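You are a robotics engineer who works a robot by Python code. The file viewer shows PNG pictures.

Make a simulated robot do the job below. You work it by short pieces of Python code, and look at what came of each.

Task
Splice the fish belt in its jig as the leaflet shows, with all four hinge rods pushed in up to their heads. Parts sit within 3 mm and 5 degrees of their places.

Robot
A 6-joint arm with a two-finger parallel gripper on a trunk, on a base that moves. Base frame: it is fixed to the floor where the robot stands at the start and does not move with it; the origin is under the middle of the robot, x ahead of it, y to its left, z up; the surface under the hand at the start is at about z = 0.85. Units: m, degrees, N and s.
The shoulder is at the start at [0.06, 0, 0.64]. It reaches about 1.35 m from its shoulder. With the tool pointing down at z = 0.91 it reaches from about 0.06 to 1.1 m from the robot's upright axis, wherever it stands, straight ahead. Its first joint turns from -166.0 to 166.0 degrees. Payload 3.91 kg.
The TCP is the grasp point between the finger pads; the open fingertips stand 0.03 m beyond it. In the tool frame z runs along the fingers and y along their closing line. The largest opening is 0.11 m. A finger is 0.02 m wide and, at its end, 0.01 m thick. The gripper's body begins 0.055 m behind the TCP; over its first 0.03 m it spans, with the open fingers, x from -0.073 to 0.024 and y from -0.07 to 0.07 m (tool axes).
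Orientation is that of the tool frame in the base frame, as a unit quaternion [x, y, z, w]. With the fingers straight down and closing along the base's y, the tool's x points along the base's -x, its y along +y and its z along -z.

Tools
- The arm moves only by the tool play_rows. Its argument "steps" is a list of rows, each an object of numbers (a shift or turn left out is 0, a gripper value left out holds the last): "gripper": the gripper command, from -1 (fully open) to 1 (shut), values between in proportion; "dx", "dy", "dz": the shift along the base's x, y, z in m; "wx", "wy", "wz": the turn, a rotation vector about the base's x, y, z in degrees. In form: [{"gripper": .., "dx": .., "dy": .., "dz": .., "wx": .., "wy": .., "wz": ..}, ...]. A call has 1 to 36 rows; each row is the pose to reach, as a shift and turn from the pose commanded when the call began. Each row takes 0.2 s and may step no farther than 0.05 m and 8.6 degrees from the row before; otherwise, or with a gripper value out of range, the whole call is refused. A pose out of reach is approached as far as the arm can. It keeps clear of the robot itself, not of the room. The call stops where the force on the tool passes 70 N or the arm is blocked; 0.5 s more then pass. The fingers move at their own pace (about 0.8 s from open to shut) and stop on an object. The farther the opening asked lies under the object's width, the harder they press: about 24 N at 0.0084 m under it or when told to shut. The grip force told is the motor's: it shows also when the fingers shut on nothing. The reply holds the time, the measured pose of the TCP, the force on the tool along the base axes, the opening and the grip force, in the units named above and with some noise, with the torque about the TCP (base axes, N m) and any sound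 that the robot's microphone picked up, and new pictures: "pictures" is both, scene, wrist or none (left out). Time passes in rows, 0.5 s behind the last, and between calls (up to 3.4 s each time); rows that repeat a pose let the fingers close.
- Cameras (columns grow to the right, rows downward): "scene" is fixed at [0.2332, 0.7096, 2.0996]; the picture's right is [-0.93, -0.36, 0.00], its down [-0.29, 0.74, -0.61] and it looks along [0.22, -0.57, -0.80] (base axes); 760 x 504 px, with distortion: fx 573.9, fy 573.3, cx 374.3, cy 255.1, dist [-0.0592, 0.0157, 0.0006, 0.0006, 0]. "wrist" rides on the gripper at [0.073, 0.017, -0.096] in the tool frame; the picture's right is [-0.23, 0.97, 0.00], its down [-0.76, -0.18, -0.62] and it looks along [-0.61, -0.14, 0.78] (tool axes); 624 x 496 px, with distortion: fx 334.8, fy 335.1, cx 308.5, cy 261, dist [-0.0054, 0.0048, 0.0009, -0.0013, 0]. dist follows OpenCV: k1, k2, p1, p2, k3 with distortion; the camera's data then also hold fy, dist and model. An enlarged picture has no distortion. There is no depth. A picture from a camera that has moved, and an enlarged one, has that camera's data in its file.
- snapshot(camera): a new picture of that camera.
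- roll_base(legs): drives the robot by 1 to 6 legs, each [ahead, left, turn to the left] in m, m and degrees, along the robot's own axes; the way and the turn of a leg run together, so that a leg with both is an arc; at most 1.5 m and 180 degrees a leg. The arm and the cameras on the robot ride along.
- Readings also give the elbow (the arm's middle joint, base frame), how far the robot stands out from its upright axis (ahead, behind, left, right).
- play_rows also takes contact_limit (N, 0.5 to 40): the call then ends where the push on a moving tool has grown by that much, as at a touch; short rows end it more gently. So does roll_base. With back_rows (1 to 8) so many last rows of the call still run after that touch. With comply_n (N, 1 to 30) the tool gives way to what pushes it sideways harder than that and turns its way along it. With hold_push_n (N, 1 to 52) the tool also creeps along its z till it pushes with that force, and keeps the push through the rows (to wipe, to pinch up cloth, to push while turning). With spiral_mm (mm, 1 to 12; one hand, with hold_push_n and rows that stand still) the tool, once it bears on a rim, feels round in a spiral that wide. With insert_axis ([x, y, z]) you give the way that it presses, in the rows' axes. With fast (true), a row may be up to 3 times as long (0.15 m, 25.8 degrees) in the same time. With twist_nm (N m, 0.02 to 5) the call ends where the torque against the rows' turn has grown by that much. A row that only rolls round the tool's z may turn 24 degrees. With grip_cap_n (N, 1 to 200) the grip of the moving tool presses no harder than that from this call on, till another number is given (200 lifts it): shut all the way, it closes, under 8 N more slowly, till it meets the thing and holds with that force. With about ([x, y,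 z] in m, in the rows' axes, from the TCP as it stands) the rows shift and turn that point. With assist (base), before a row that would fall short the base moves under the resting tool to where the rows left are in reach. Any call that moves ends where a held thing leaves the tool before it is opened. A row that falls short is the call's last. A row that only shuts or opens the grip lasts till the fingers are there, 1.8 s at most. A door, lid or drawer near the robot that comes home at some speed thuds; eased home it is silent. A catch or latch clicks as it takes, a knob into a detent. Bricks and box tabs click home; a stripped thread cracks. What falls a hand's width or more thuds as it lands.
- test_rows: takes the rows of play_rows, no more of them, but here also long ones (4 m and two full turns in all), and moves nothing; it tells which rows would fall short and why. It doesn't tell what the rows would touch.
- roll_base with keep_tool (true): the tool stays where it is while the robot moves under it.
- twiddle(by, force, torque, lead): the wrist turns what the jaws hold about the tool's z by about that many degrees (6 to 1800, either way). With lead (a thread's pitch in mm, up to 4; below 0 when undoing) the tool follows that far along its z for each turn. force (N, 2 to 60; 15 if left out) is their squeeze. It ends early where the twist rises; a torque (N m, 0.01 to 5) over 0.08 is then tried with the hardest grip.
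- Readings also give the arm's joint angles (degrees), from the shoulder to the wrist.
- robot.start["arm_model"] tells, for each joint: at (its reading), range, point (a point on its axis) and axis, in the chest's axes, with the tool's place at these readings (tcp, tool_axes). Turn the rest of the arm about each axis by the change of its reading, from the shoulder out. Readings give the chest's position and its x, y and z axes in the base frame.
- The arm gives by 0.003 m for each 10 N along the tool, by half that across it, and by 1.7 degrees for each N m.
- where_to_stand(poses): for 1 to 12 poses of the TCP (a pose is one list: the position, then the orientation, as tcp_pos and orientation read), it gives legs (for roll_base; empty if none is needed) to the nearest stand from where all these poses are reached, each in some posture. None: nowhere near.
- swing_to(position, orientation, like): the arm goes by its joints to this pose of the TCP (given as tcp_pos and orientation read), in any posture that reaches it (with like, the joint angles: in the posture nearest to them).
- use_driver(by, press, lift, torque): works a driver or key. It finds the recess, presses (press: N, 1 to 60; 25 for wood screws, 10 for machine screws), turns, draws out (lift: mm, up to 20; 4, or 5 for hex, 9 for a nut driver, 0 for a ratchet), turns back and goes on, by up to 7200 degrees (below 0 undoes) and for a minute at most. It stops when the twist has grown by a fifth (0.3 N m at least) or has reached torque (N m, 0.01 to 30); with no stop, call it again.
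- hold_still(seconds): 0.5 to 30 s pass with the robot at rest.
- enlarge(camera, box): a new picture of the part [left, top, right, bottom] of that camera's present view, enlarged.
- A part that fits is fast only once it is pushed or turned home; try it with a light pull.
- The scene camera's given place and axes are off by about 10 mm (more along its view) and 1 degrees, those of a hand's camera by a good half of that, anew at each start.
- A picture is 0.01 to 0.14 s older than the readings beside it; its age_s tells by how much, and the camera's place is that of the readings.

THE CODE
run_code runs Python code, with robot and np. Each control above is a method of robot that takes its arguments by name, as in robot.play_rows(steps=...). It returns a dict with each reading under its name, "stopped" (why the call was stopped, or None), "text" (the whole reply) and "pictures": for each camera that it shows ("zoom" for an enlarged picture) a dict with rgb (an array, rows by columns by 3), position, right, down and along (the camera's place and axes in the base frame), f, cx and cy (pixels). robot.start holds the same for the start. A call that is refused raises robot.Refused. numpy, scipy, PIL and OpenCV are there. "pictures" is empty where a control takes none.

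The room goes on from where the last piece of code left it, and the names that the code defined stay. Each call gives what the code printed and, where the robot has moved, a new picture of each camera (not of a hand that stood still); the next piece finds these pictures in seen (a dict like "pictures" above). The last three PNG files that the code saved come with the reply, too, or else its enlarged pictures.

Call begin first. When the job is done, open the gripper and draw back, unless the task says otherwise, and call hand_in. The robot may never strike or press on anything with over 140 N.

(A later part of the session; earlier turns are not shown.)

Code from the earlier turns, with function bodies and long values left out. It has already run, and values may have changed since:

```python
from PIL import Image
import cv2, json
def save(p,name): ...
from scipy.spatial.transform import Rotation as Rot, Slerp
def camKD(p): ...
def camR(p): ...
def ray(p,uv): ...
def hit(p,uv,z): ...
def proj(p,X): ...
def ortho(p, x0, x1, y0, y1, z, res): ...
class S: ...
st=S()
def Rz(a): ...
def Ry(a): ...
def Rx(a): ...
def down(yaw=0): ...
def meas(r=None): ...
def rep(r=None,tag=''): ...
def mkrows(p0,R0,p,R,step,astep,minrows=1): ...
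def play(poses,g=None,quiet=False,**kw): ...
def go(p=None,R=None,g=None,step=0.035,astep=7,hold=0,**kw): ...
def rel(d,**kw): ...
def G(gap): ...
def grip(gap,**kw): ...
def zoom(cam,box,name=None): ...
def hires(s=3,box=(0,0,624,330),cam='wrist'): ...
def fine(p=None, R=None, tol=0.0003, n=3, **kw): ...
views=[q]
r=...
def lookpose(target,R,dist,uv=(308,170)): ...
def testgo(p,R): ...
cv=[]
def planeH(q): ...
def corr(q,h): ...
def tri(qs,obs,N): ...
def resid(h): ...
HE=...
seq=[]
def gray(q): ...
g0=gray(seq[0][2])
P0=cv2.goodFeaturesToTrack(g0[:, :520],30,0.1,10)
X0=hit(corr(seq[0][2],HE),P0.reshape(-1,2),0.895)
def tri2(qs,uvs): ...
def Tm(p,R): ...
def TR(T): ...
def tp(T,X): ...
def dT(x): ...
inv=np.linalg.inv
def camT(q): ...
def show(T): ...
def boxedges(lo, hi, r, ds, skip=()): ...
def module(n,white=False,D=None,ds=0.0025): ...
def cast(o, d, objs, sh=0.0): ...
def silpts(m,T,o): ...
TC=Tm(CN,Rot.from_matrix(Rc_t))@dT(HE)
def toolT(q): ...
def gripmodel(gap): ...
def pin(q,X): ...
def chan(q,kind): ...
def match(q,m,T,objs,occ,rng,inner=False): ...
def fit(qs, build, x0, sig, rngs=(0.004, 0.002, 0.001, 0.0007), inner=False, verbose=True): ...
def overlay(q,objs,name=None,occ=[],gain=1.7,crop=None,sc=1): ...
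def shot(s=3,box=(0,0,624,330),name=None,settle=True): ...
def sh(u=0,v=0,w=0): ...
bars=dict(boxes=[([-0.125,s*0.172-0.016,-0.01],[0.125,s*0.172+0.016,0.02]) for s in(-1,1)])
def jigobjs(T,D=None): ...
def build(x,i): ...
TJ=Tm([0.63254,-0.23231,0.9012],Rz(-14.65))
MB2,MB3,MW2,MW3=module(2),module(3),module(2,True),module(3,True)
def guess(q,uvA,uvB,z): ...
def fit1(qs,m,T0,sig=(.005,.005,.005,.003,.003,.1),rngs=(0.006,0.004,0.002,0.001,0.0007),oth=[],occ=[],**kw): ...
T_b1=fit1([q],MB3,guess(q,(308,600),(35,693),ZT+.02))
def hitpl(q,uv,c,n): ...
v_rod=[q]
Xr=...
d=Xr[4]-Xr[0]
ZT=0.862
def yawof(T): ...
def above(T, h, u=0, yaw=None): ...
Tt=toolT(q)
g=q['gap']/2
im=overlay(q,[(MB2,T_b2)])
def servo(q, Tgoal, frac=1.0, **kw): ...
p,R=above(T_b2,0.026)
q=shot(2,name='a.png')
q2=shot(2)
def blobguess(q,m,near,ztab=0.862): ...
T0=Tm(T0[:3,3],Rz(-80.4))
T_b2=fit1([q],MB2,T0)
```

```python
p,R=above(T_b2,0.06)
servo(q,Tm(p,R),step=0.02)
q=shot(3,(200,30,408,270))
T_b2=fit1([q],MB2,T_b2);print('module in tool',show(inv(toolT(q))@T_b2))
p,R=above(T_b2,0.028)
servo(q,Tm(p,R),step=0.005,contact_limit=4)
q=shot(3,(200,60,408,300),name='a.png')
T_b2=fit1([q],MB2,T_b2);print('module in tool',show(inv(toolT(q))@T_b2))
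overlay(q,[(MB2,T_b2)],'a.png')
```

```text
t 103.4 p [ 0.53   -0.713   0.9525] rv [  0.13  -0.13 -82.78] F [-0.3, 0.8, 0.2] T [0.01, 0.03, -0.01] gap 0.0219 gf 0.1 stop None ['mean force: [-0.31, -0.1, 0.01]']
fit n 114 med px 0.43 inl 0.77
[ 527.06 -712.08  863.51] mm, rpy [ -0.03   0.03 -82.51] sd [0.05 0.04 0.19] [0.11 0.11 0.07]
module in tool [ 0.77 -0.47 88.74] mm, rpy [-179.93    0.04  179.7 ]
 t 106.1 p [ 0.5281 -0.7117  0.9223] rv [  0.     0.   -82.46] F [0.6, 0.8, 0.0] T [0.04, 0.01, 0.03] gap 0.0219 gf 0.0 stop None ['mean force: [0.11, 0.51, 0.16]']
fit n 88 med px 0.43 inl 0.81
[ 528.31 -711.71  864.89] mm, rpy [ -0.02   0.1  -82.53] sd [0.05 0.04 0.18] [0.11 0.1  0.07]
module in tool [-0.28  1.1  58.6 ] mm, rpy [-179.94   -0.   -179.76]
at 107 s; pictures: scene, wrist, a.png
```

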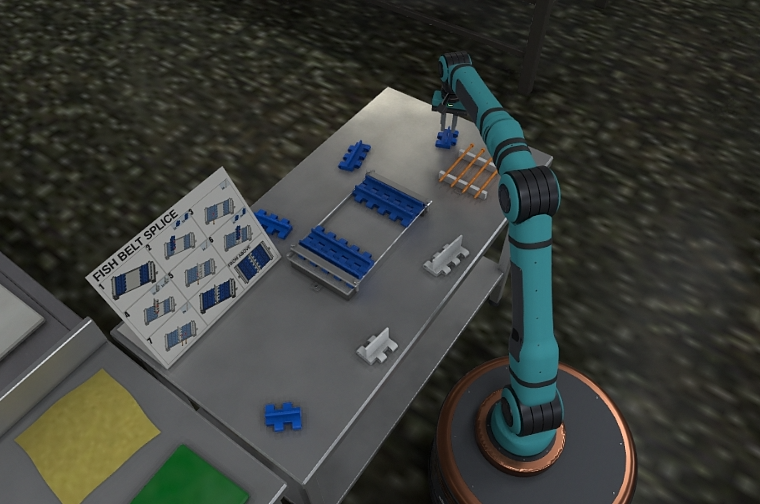

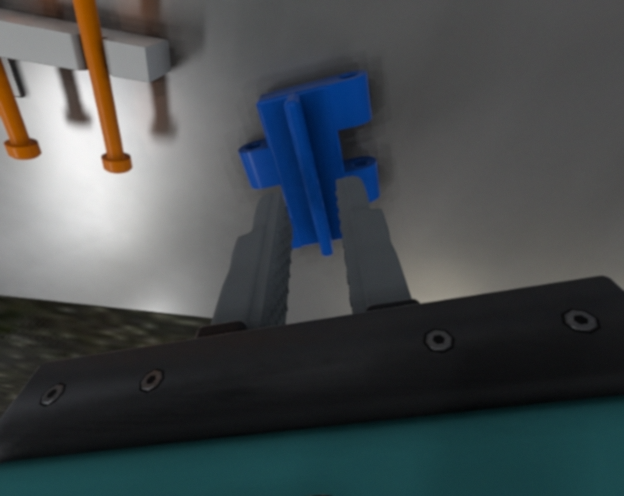

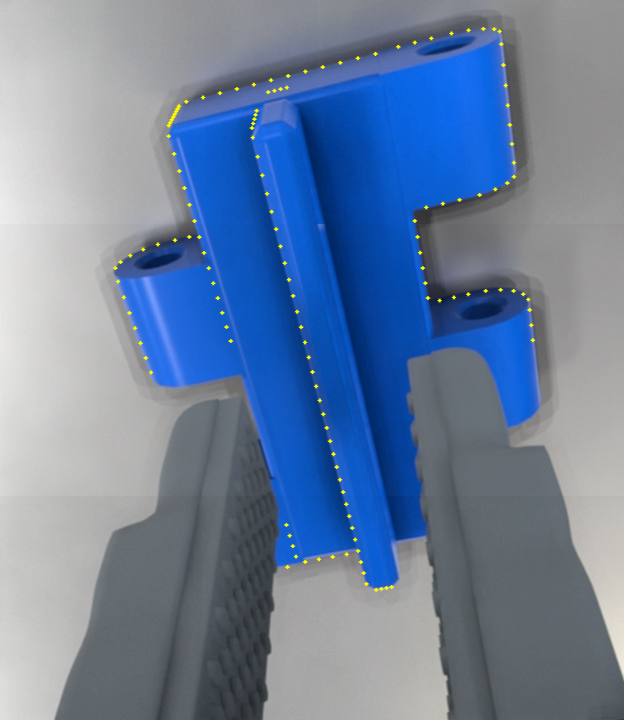

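```python
r=rel([0,0,-0.032],step=0.0015,contact_limit=4);print(r['text'])
q=shot(3,(200,60,408,300))
T_b2=fit1([q],MB2,T_b2);print('module in tool',show(inv(toolT(q))@T_b2));rep()
overlay(q,[(MB2,T_b2)],'b.png')
```

```text
t 111.5 p [ 0.5272 -0.7107  0.8946] rv [  0.     0.   -82.46] F [0.0, 0.2, 0.4] T [-0.03, 0.0, -0.02] gap 0.0219 gf 0.2 stop stopped in row 22: the force on the tool changed by as much as was asked; the commanded pose now lies on the row's line, as far along as the tool got []
time: 111.5
tcp_pos: [0.5272, -0.7107, 0.8946]
orientation: [0.659, 0.752, 0.0, 0.0]
contact_force: [0.0, 0.2, 0.4]
wrist_torque: [-0.03, 0.0, -0.02]
finger_gap: 0.0219
gripper_force: 0.2
joint angles: [56.7, 25.7, 0.0, 74.1, 0.1, 79.9, 25.6]
elbow: [0.222, -0.2501, 1.1506]
joints allow a turn about the tool's z of: [140.0, -190.0]
robot x, y, heading: [-0.0021, -0.0034, 0.1]
stands out: [0.59, 0.305, 0.305, 0.835]
chest position: [0.0635, -0.0036, 0.64]
chest axes: [[1.0, 0.0001, -0.0032], [0.0, 1.0, 0.0035], [0.0032, -0.0035, 1.0]]
stopped in row 22: the force on the tool changed by as much as was asked; the commanded pose now lies on the row's line, as far along as the tool got
fit n 71 med px 0.54 inl 0.83
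[ 527.96 -710.48  864.46] mm, rpy [ -0.03   0.1  -82.58] sd [0.05 0.04 0.18] [0.11 0.11 0.06]
module in tool [-0.7   0.53 31.95] mm, rpy [-179.91    0.07 -179.78]
 t 112.0 p [ 0.5271 -0.7107  0.8948] rv [  0.     0.   -82.46] F [-0.7, 0.1, -0.1] T [0.0, 0.0, -0.01] gap 0.0219 gf 0.1 stop None ['mean force: [-0.08, 0.07, -0.29]']
at 112 s; pictures: scene, wrist, b.png
```

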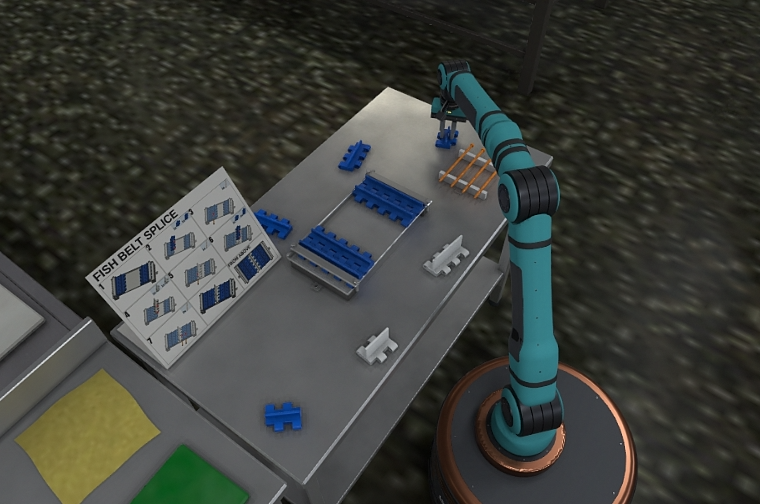

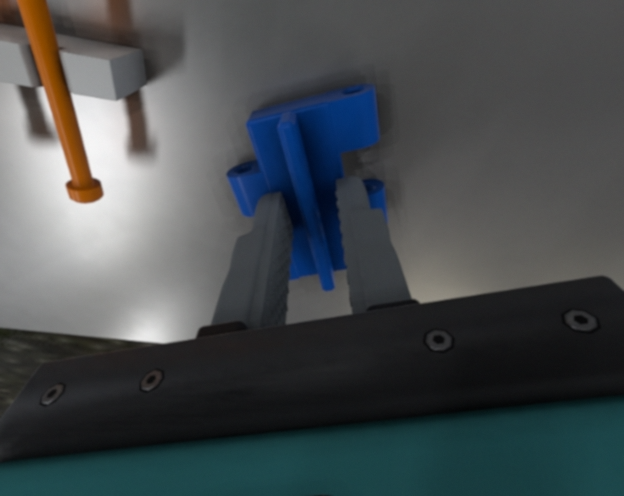

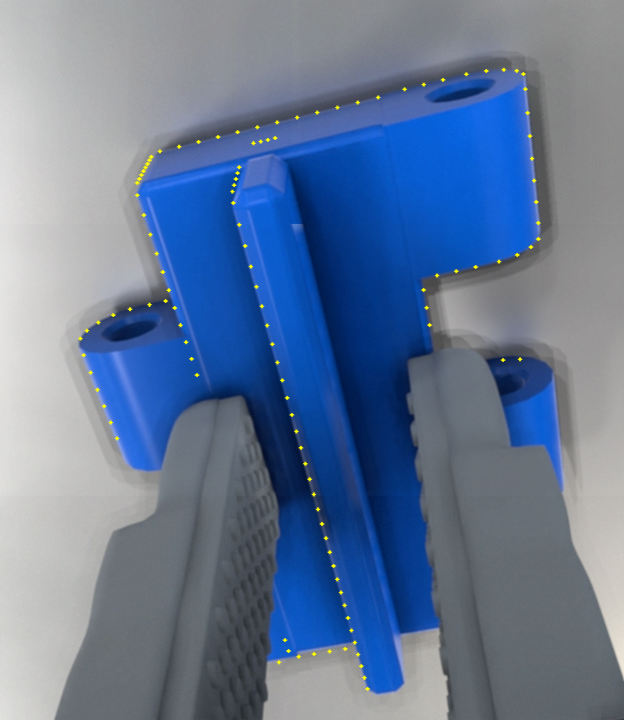

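```python
for q_ in cv[:4]+views: 
    p_,R_=q_['tcp'];print(R_.inv().apply(q_['position']-p_)*1000)
print(toolT(q)[:3,3],q['tcp'][0])
rel([0,0,0.0015],hold=1,quiet=True)
r=play([(st.p,st.R)]*2,g=1)
r=rel([0,0,0.06],step=0.01,hold=2)
q=shot(4,(210,60,410,305))
H0=inv(toolT(q))
T0=toolT(q)@Tm([0,0,0.0335],Rot.from_euler('xyz',[180,0,180],degrees=True))
Th=fit1([q],MB2,T0,sig=(.003,.003,.003,.02,.03,.02));print('module in tool',show(inv(toolT(q))@Th))
overlay(q,[(MB2,Th)],'a.png')
```

```text
[ 71.0644  16.64   -94.9765]
[ 71.7516  18.2462 -96.347 ]
[ 71.7997  16.5831 -96.2969]
[ 73.2094  16.6655 -96.0145]
[ 71.881   16.8905 -95.0796]
[ 0.5274 -0.7099  0.8964] [ 0.5271 -0.7107  0.8948]
 t 113.3 p [ 0.5272 -0.7108  0.8951] rv [ -0.25  -0.38 -82.3 ] F [-0.1, 1.6, -0.7] T [-0.03, 0.02, 0.0] gap 0.005 gf 24.2 stop None ['mean force: [-0.13, 0.04, 0.16]']
 t 115.2 p [ 0.5282 -0.7123  0.9563] rv [ -0.25  -0.38 -82.3 ] F [-0.5, -0.2, -0.4] T [-0.01, 0.01, 0.02] gap 0.005 gf 23.9 stop None ['mean force: [-0.13, -0.3, -0.21]']
fit n 76 med px 0.47 inl 0.74
[ 529.12 -711.03  923.82] mm, rpy [ -0.35  -0.43 -82.11] sd [0.04 0.03 0.16] [0.27 0.32 0.06]
module in tool [-0.2   1.61 31.86] mm, rpy [179.71   0.15 179.75]
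at 116 s; pictures: scene, wrist, a.png
```

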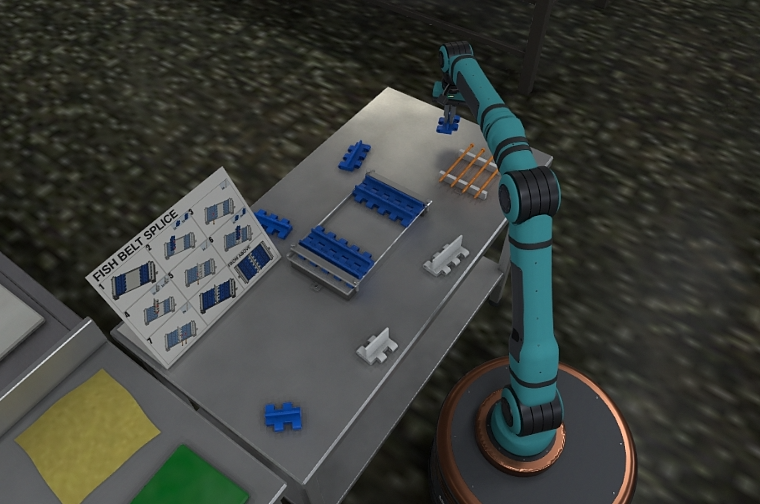

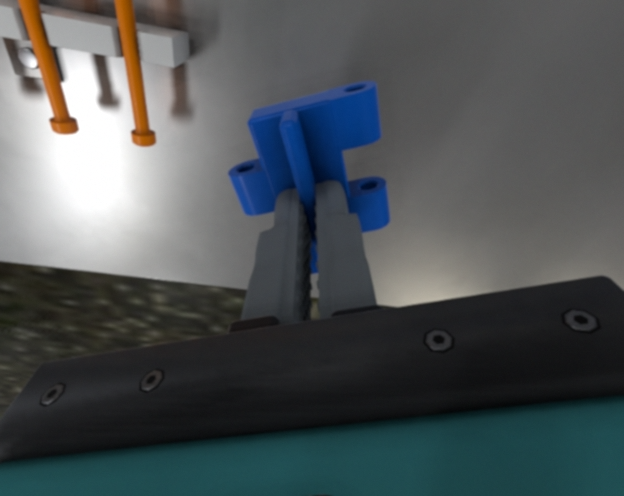

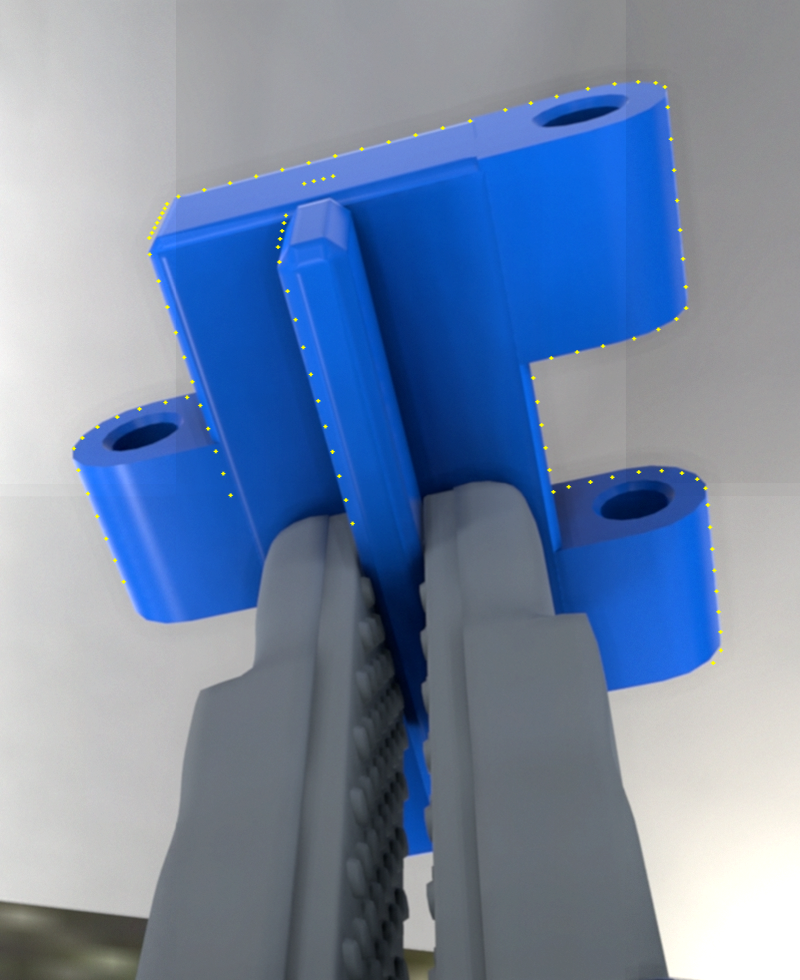

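```python
Hm_=inv(camT(q))@Th   # module in the camera
for c,m,q_ in seq:
    P1,s1,_=cv2.calcOpticalFlowPyrLK(g0,gray(q_),P0,None,winSize=(31,31),maxLevel=3)
    qq=dict(q_);
    for k in('position','right','down','along'): qq[k]=seq[0][2][k]
    X1=hit(corr(qq,HE),P1.reshape(-1,2),0.895)
    print('cmd',((c-seq[0][0])*1000).round(1),'tcp read',((m[0]-seq[0][1][0])*1000).round(1),'cam read',((q_['position']-seq[0][2]['position'])*1000).round(1),(Rot.from_matrix(camR(q_))*Rot.from_matrix(camR(seq[0][2])).inv()).as_rotvec(degrees=True).round(2),'true by picture',(-np.median(X1-X0,0)*1000).round(2))
save(q,'a.png') if False else None
```

```text
cmd [0. 0. 0.] tcp read [0. 0. 0.] cam read [0. 0. 0.] [0. 0. 0.] true by picture [-0. -0. -0.]
cmd [ 0. -1.  0.] tcp read [ 0.2 -0.8 -0.2] cam read [-1.  -0.3 -1. ] [0.03 0.07 0.02] true by picture [-1.42 -0.15 -0.  ]
cmd [ 0. -2.  0.] tcp read [-1.  -2.1  0.8] cam read [-0.9 -2.1 -0.3] [-0.01 -0.08  0.03] true by picture [-1.44 -0.94 -0.  ]
cmd [ 0. -3.  0.] tcp read [ 0.4 -3.4  0. ] cam read [-0.7 -3.2 -1.6] [ 0.03 -0.04 -0.07] true by picture [-1.5  -2.47 -0.  ]
cmd [ 0. -2.  0.] tcp read [-0.2 -2.4 -0.2] cam read [-1.2 -2.8 -1.1] [ 0.02 -0.04 -0.07] true by picture [-1.9  -2.15 -0.  ]
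cmd [ 0. -1.  0.] tcp read [-1.3 -0.7 -0.5] cam read [-2.5 -1.4 -0.7] [0.01 0.06 0.07] true by picture [-2.7 -0.9 -0. ]
cmd [0. 0. 0.] tcp read [-1.3 -0.7 -0.5] cam read [-2.5 -1.5 -0.7] [0.01 0.06 0.08] true by picture [-2.69 -0.93 -0.  ]
cmd [1. 0. 0.] tcp read [ 0.3 -0.3  1.3] cam read [-0.2 -1.2 -0.1] [ 0.08 -0.06  0.08] true by picture [-0.7  -0.77 -0.  ]
cmd [2. 0. 0.] tcp read [ 0.4 -0.4  1.1] cam read [ 0.4 -1.2  0. ] [ 0.03 -0.02  0.03] true by picture [-0.13 -0.9  -0.  ]
cmd [3. 0. 0.] tcp read [ 2.1 -2.   1.3] cam read [ 1.7 -1.6 -0.2] [-0.02  0.04 -0.07] true by picture [ 0.89 -1.27 -0.  ]
cmd [2. 0. 0.] tcp read [ 1.7 -1.7  1.1] cam read [ 1.4 -1.4 -0.4] [-0.02  0.04 -0.07] true by picture [ 0.48 -1.04 -0.  ]
cmd [1. 0. 0.] tcp read [-0.2 -0.7  0.1] cam read [-1.  -0.2 -1.8] [ 0.05 -0.12  0.02] true by picture [-0.95 -0.28 -0.  ]
cmd [0. 0. 0.] tcp read [-1.4  0.   1.3] cam read [-0.8 -0.1 -1.2] [-0.01 -0.11 -0.02] true by picture [-2.39 -0.47 -0.  ]
cmd [0. 0. 1.] tcp read [-2.1 -0.7  1.9] cam read [-0.7 -1.4  1.6] [ 0.05 -0.02  0.02] true by picture [-2.28 -0.43 -0.  ]
cmd [ 0.  0. -0.] tcp read [-1.3 -2.  -0.3] cam read [-1.9 -1.7 -0.4] [ 0.02 -0.07 -0.08] true by picture [-2.69 -1.17 -0.  ]
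at 116 s; pictures: none, as the robot has not moved
```

```python
placed=[]
held=[MB2,Hm_]
def jigfit(q,verbose=True,hold=True):
    oth=list(placed)
    hv=[(held[0],camT(q)@held[1])] if (hold and held) else []
    def b(x,i):
        T=TJ@dT(x);return jigobjs(T),[(m,T@Tl) for m,Tl in oth]+hv,[(bars,T)]
    x=fit([q],b,np.zeros(6),[.002]*3+[.003]*3,(0.003,0.0015,0.0008,0.0006),verbose=verbose)
    q['TJ']=TJ@dT(x);q['objs']=b(x,0)[0]+b(x,0)[1]
    if verbose: print('jig',show(q['TJ']),'sd',(fit.sd[:3]*1000).round(2),np.degrees(fit.sd[3:]).round(2))
    return q['TJ']
def heldin(q):
    T=inv(q['TJ'])@camT(q)@held[1];print('held in jig',show(T));return T
def goal(q,u,v,w,yaw=0):
    return q['TJ']@Tm([u,v,w],Rz(yaw))@inv(held[1])@inv(TC)
Tg=TJ@sh(0.06,0.05,0.06)@inv(Hm_)@inv(TC)
go(st.p+[0,0,0.06],quiet=True)
go(Tg[:3,3]+[0,0,0.03],TR(Tg),quiet=True)
go(Tg[:3,3],TR(Tg),step=0.015,hold=2)
q=shot();jigfit(q);heldin(q);overlay(q,q['objs'],'a.png')
```

```text
t 121.4 p [ 0.7038 -0.2022  0.993 ] rv [  0.69  -0.11 -14.93] F [0.7, 0.6, 0.1] T [0.03, 0.02, 0.02] gap 0.005 gf 24.4 stop None ['mean force: [0.02, -0.31, -0.83]']
fit n 192 med px 0.66 inl 0.76
jig [ 633.51 -232.69  902.43] mm, rpy [ -0.01   0.01 -14.41] sd [0.04 0.06 0.11] [0.05 0.07 0.03]
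held in jig [60.15 49.71 58.41] mm, rpy [ 0.23 -0.17 -0.17]
at 122 s; pictures: scene, wrist, a.png
```

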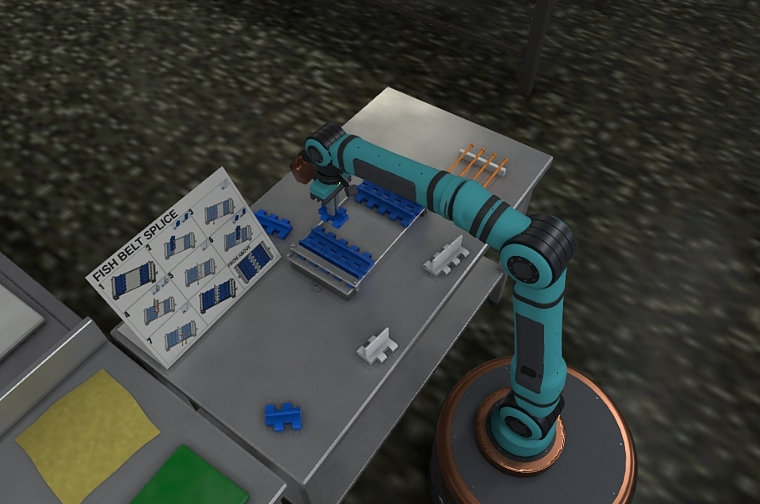

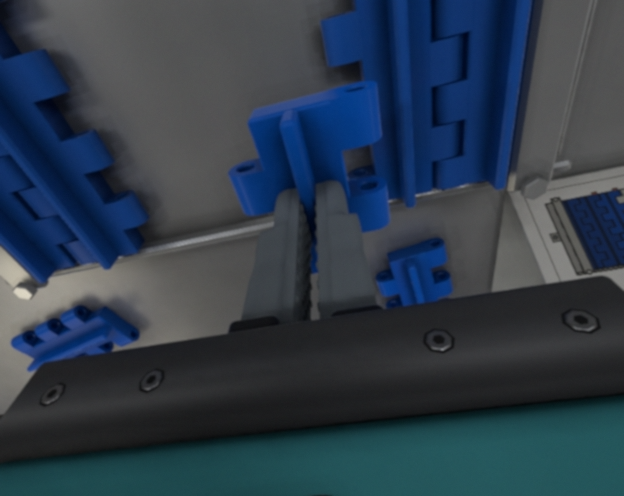

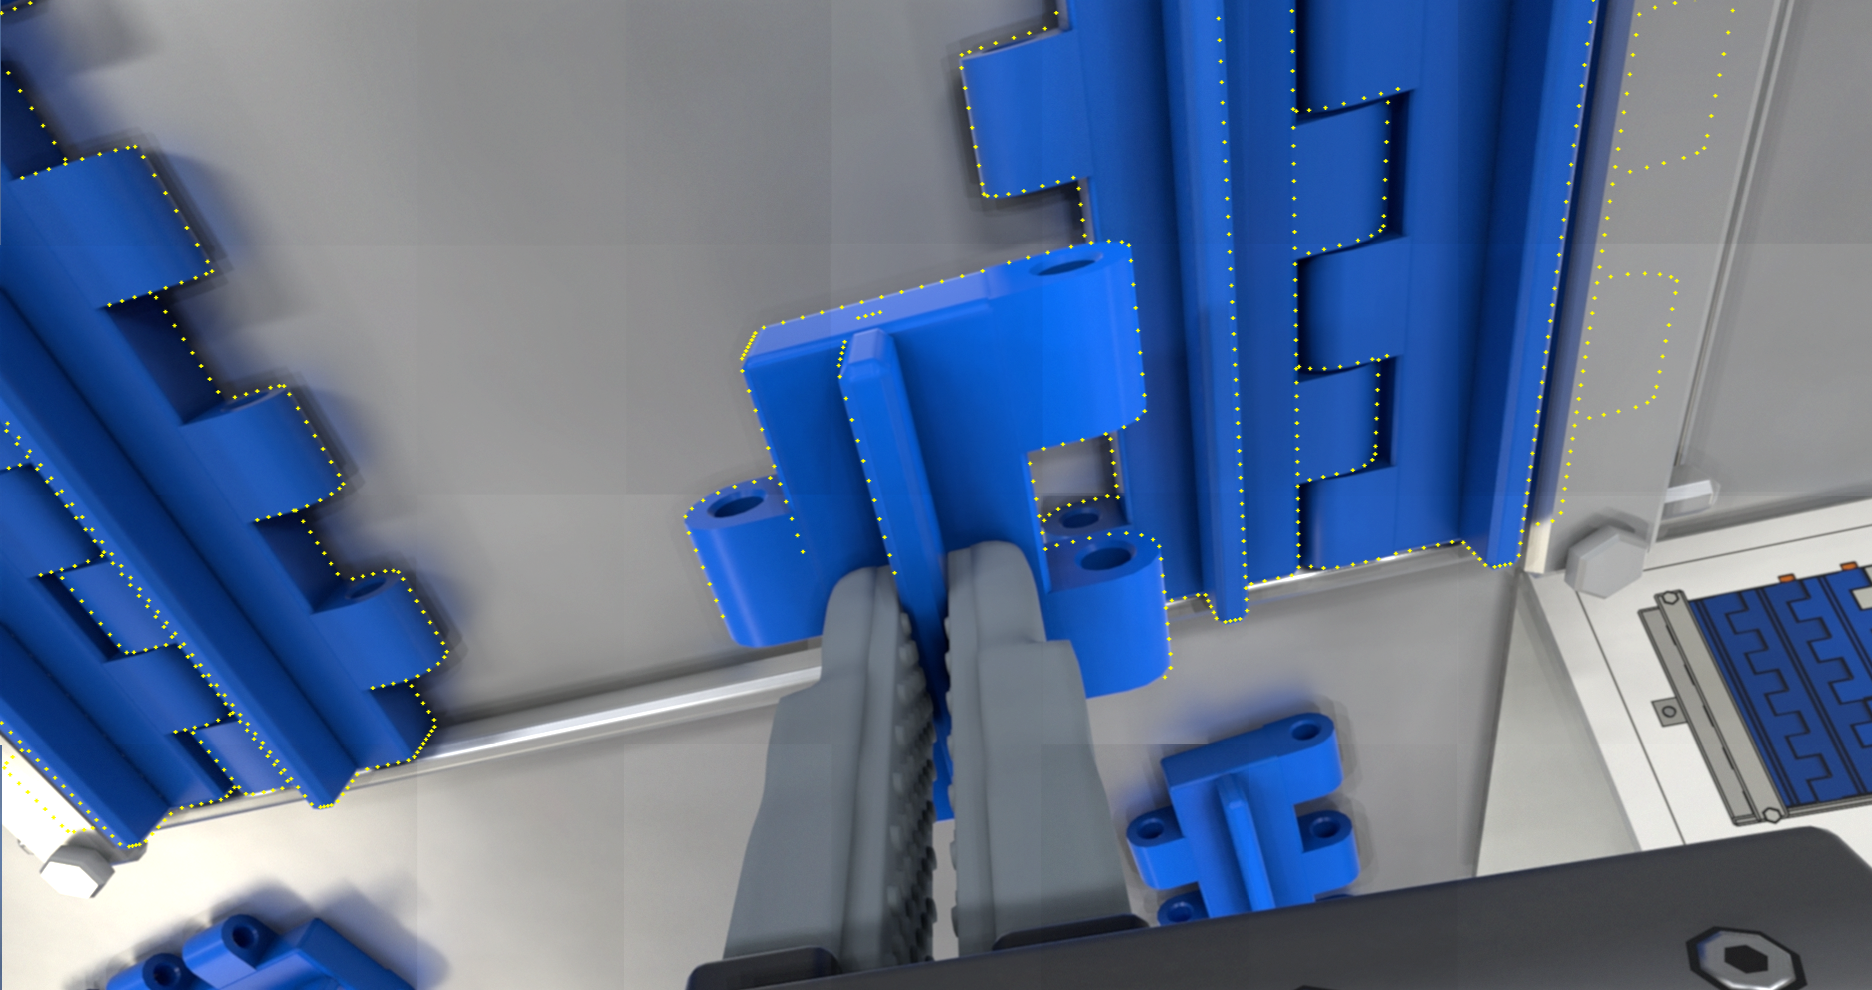

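```python
def align(u,v,w,tu=0.0003,tv=0.0005,n=5,q=None,name='a.png'):
    for i in range(n+1):
        if q is None:
            q=shot();jigfit(q,verbose=False)
        T=heldin(q);e=T[:3,3]-[u,v,w];ang=TR(T).as_euler('xyz',degrees=True)
        if (abs(e[0])<tu and abs(e[1])<tv and abs(e[2])<0.0015 and abs(ang[2])<0.3 and abs(ang[:2]).max()<0.6) or i==n: break
        r=servo(q,goal(q,u,v,w),frac=1.0 if np.linalg.norm(e)>0.002 else 0.8,step=0.004,contact_limit=5,quiet=True)
        q=None
        if r['stopped']: q=shot();jigfit(q);heldin(q);break
    if name: overlay(q,q['objs'],name)
    return q
q=align(0.06,0.0497,0.019,q=q)
```

```text
held in jig [60.15 49.71 58.41] mm, rpy [ 0.23 -0.17 -0.17]
held in jig [59.41 49.58 19.55] mm, rpy [ 0.05  0.25 -0.13]
held in jig [59.94 49.63 18.44] mm, rpy [ 0.   -0.09  0.31]
held in jig [59.86 49.68 19.18] mm, rpy [-0.01 -0.12 -0.15]
at 128 s; pictures: scene, wrist, a.png
```

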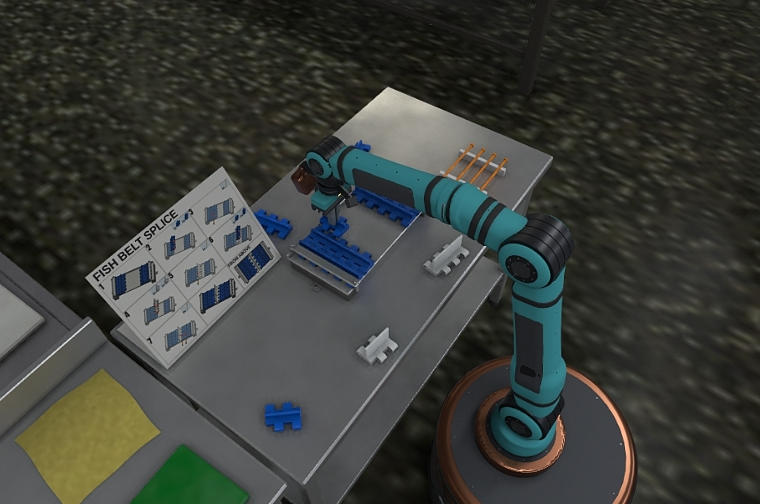

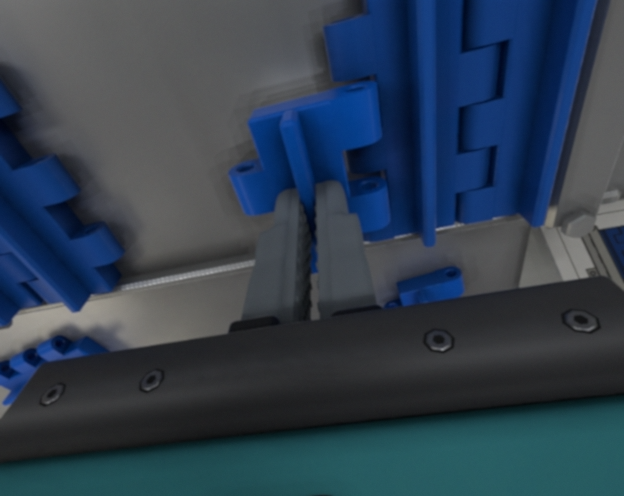

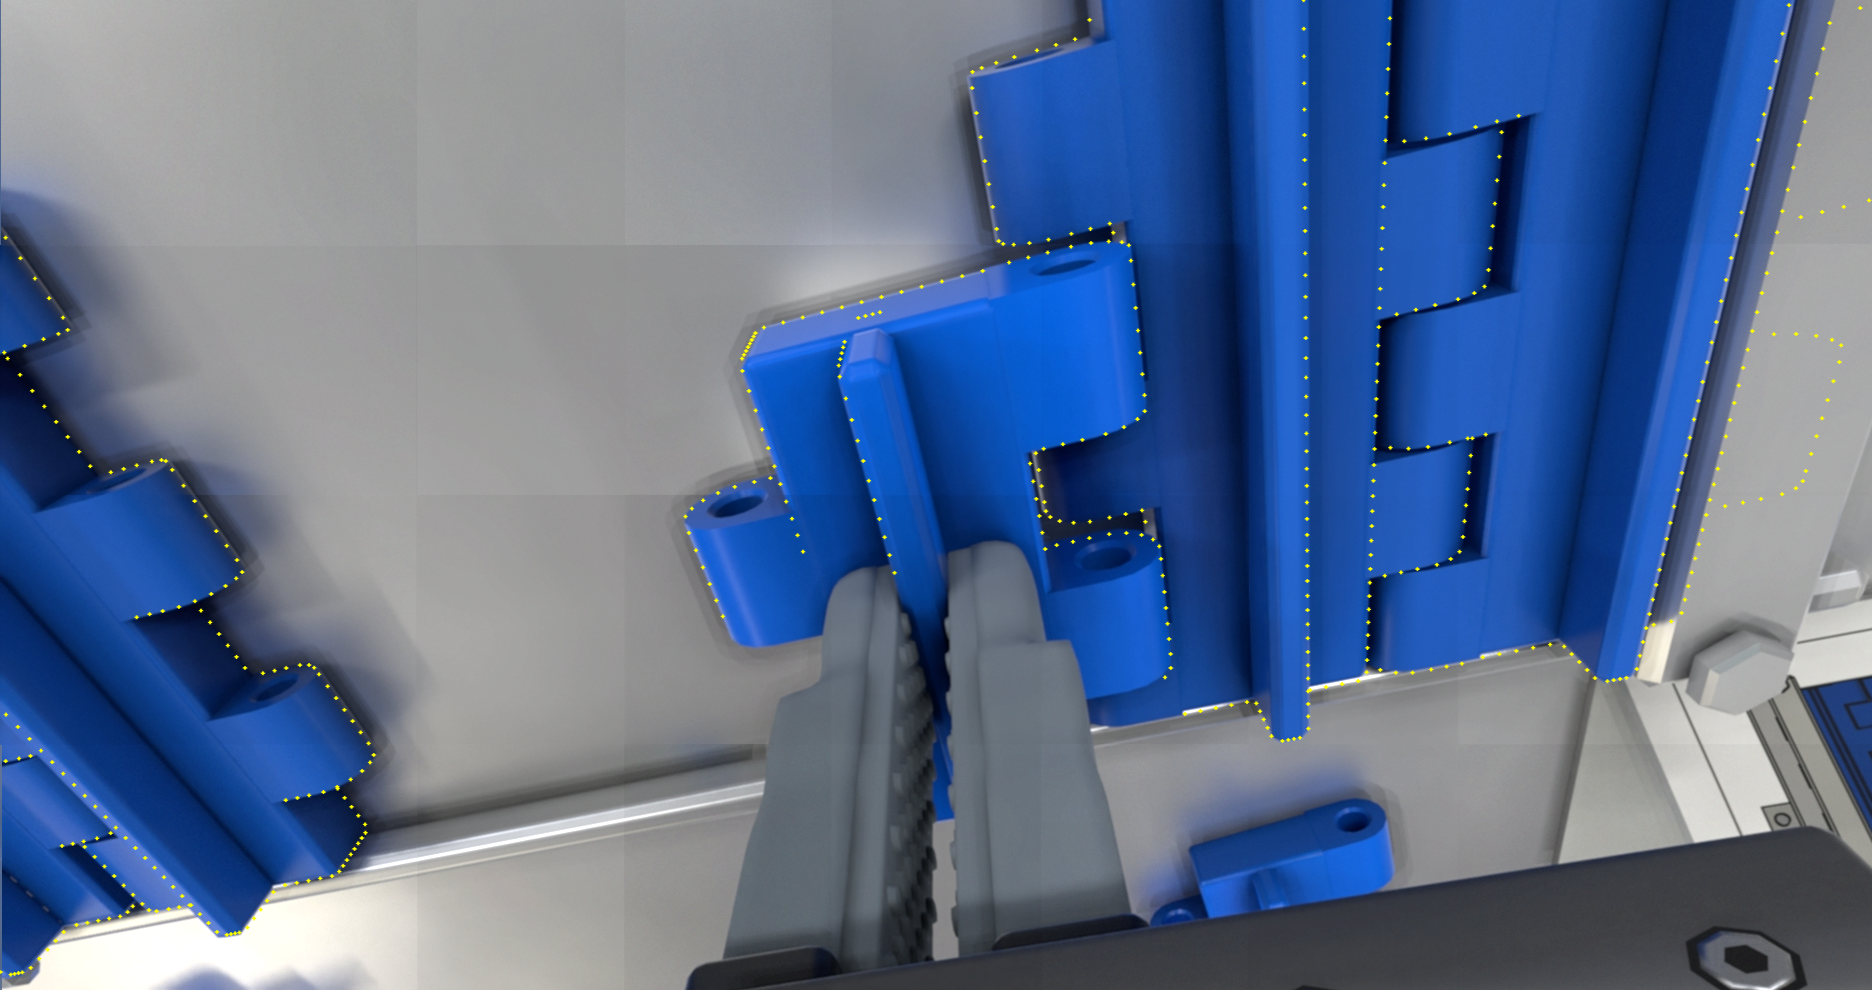

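```python
r=rel([0,0,-0.023],step=0.0015,contact_limit=4)
q=shot();jigfit(q);heldin(q);rep();overlay(q,q['objs'],'a.png')
```

```text
t 131.7 p [ 0.703  -0.2001  0.9362] rv [  0.11  -0.23 -14.93] F [-1.4, 0.2, 1.0] T [-0.01, -0.02, 0.01] gap 0.005 gf 23.9 stop stopped in row 16: the force on the tool changed by as much as was asked; the commanded pose now lies on the row's line, as far along as the tool got []
fit n 117 med px 0.57 inl 0.75
jig [ 633.9  -232.73  903.3 ] mm, rpy [ -0.09  -0.04 -14.57] sd [0.06 0.07 0.13] [0.03 0.09 0.02]
held in jig [60.47 49.79  1.21] mm, rpy [-0.11 -0.23 -0.14]
 t 132.2 p [ 0.703  -0.2001  0.9362] rv [  0.11  -0.23 -14.93] F [0.7, 0.5, 1.3] T [-0.05, -0.02, 0.0] gap 0.005 gf 24.5 stop None ['mean force: [-0.42, -0.18, 0.95]']
at 132 s; pictures: scene, wrist, a.png
```

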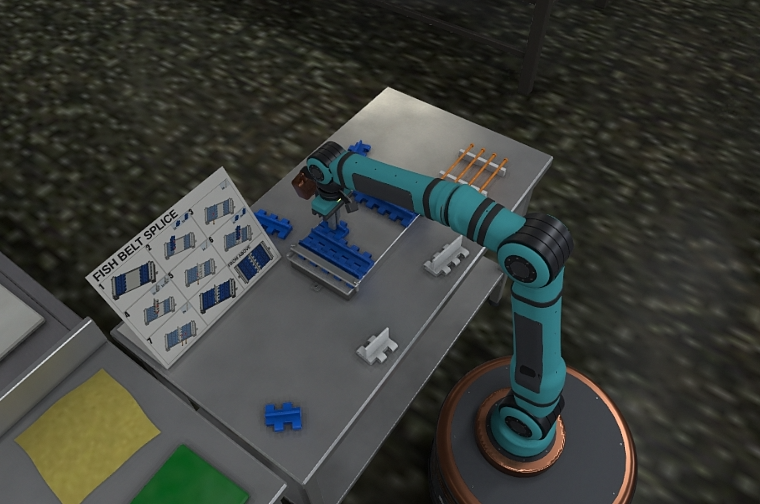

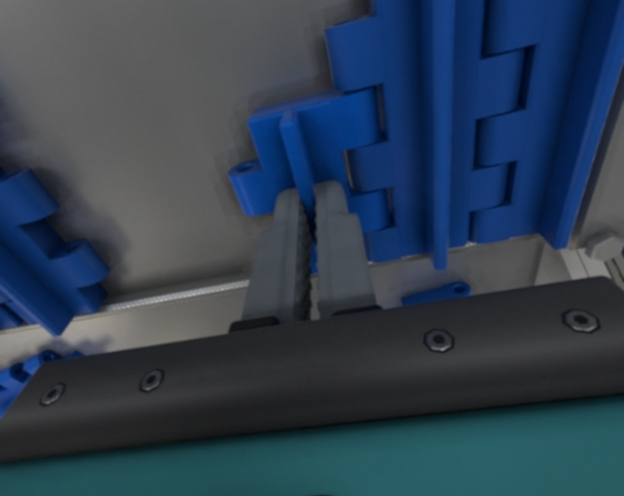

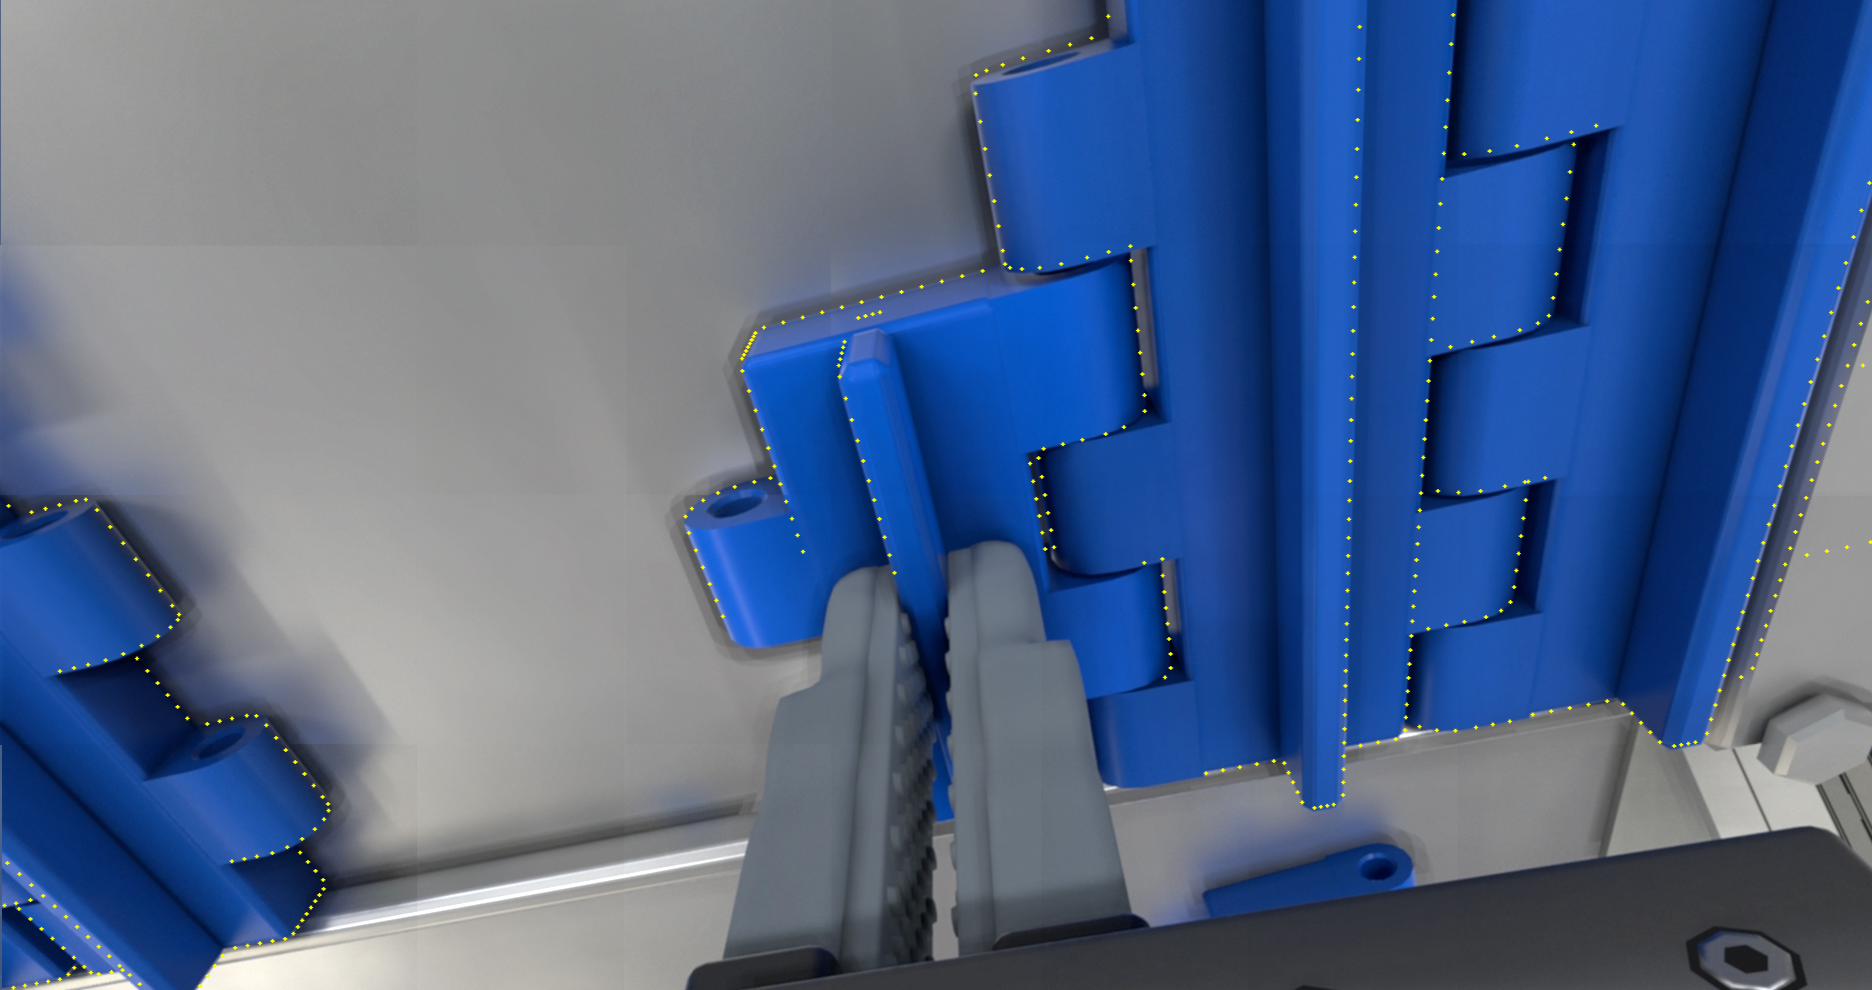

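```python
def release(gap=0.02,up=0.05):
    play([(st.p,st.R)]*3,g=G(gap),quiet=True)
    held.clear()
    rel([0,0,0.016],step=0.004,quiet=True)
    rel([0,0,up-0.016],step=0.015,hold=1)
def checkplaced(q,idxs=None):
    idxs=range(len(placed)) if idxs is None else idxs;idxs=list(idxs)
    def pl(x):
        P=list(placed)
        for j,k in enumerate(idxs):
            y=x[6+4*j:10+4*j];P[k]=(P[k][0],P[k][1]@dT(np.r_[y[:3],0,0,y[3]]))
        return P
    def b(x,i):
        T=TJ@dT(x[:6]);return jigobjs(T)+[(m,T@Tl) for m,Tl in pl(x)],[],[(bars,T)]
    x=fit([q],b,np.zeros(6+4*len(idxs)),[.002]*3+[.003]*3+[.002,.002,.002,.02]*len(idxs),(0.003,0.0015,0.0008,0.0006))
    q['TJ']=TJ@dT(x[:6]);q['objs']=b(x,0)[0]
    for k in idxs: print(k,show(pl(x)[k][1]))
    return pl(x)
release(up=0.06)
placed.append((MB2,sh(0.06,0.05,0)))
go(st.p+TJ[:3,:3]@[-0.02,-0.03,0.03],g=G(0.09),hold=3)
q=shot();checkplaced(q);overlay(q,q['objs'],'a.png')
```

```text
t 135.7 p [ 0.7031 -0.2014  0.997 ] rv [  0.23  -0.11 -14.93] F [0.0, 0.4, 0.7] T [0.0, 0.02, 0.02] gap 0.0201 gf 0.2 stop None []
 t 136.8 p [ 0.6771 -0.2237  1.0272] rv [  0.34  -0.11 -14.82] F [-0.2, 1.9, -0.2] T [0.0, -0.02, 0.0] gap 0.0902 gf 0.0 stop None ['mean force: [-0.17, -0.39, 0.27]']
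fit n 197 med px 0.38 inl 0.93
0 [60.16 49.58  0.48] mm, rpy [ 0.    0.   -0.22]
at 137 s; pictures: scene, wrist, a.png
```

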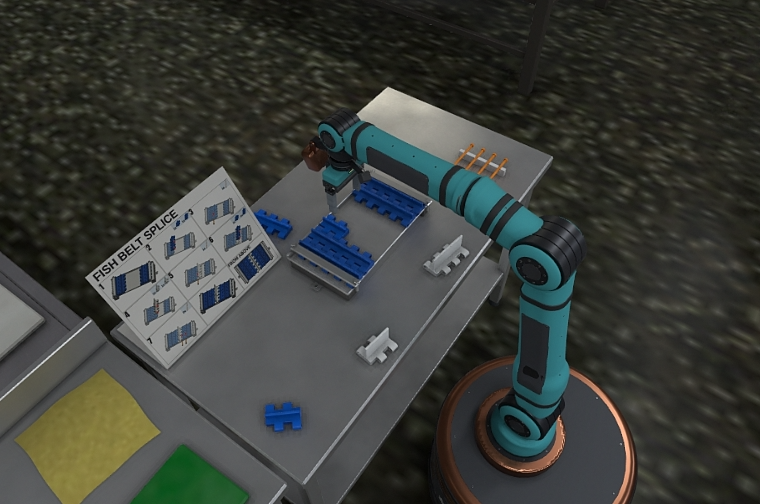

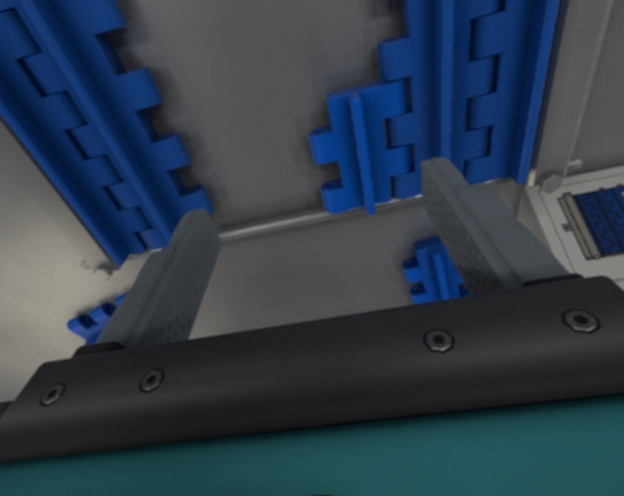

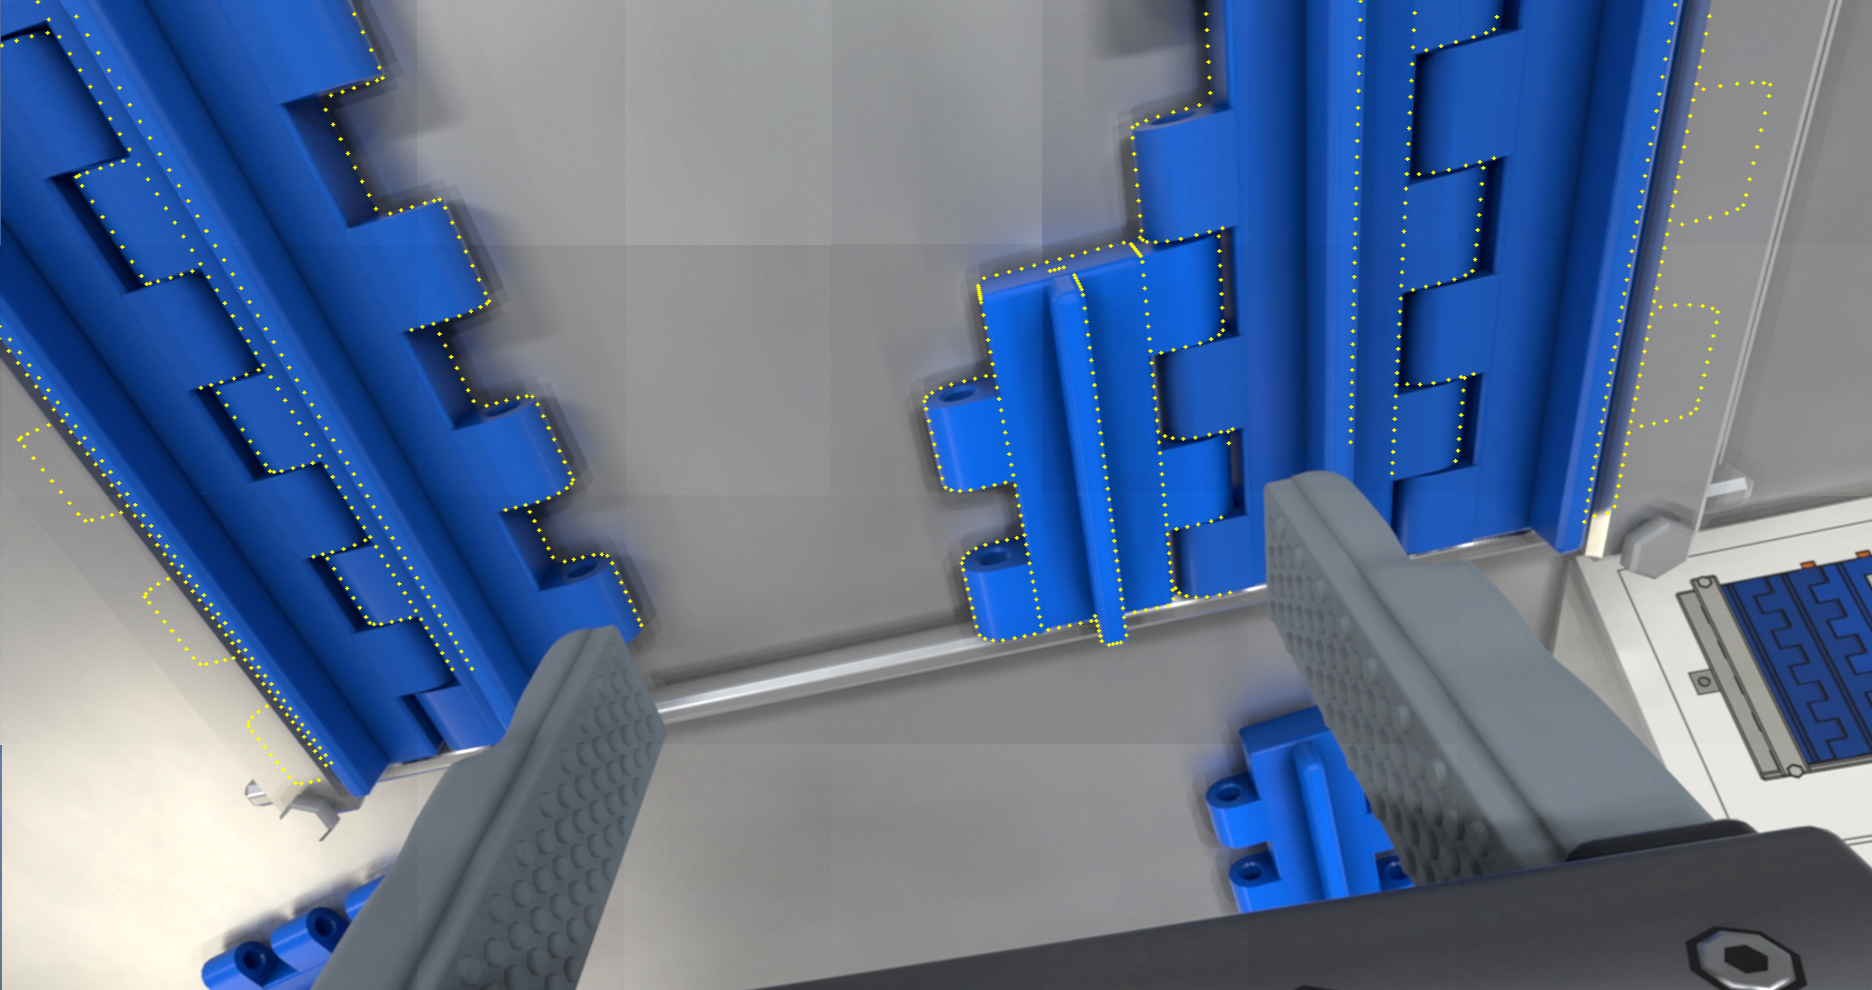

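```python
RM=Rot.from_euler('xyz',[180,0,180],degrees=True)
def toolfor(T,z,u=0):
    # tool pose such that the module sits at height z along the fingers
    Tl=Tm(T[:3,3],Rz(yawof(T)))
    return Tl@inv(Tm([u,0.0015,z],RM))
def hover(m,T,z=0.09,name='a.png'):
    Tg=toolfor(T,z)
    go([st.p[0],st.p[1],max(st.p[2],1.04)],quiet=True)
    go([Tg[0,3],Tg[1,3],st.p[2]],TR(Tg),g=G(0.024),quiet=True)
    go(Tg[:3,3],step=0.015,hold=2)
    q=shot(3,(200,0,408,300))
    T=fit1([q],m,Tm(T[:3,3],Rz(yawof(T))));print('module in tool',show(inv(toolT(q))@T))
    overlay(q,[(m,T)],name)
    return q,T
q,T_b1=hover(MB3,T_b1)
```

```text
t 142.6 p [ 0.7757 -0.5264  0.9555] rv [  0.38   0.13 -89.35] F [0.2, -0.4, -0.7] T [-0.01, -0.01, -0.02] gap 0.0233 gf 0.0 stop None ['mean force: [0.13, -0.31, -0.38]']
fit n 142 med px 0.8 inl 0.7
[ 778.74 -527.29  863.8 ] mm, rpy [ -0.01   0.21 -89.57] sd [0.04 0.05 0.16] [0.11 0.09 0.05]
module in tool [-2.04  3.13 91.39] mm, rpy [-179.91    0.2  -179.63]
at 143 s; pictures: scene, wrist, a.png
```

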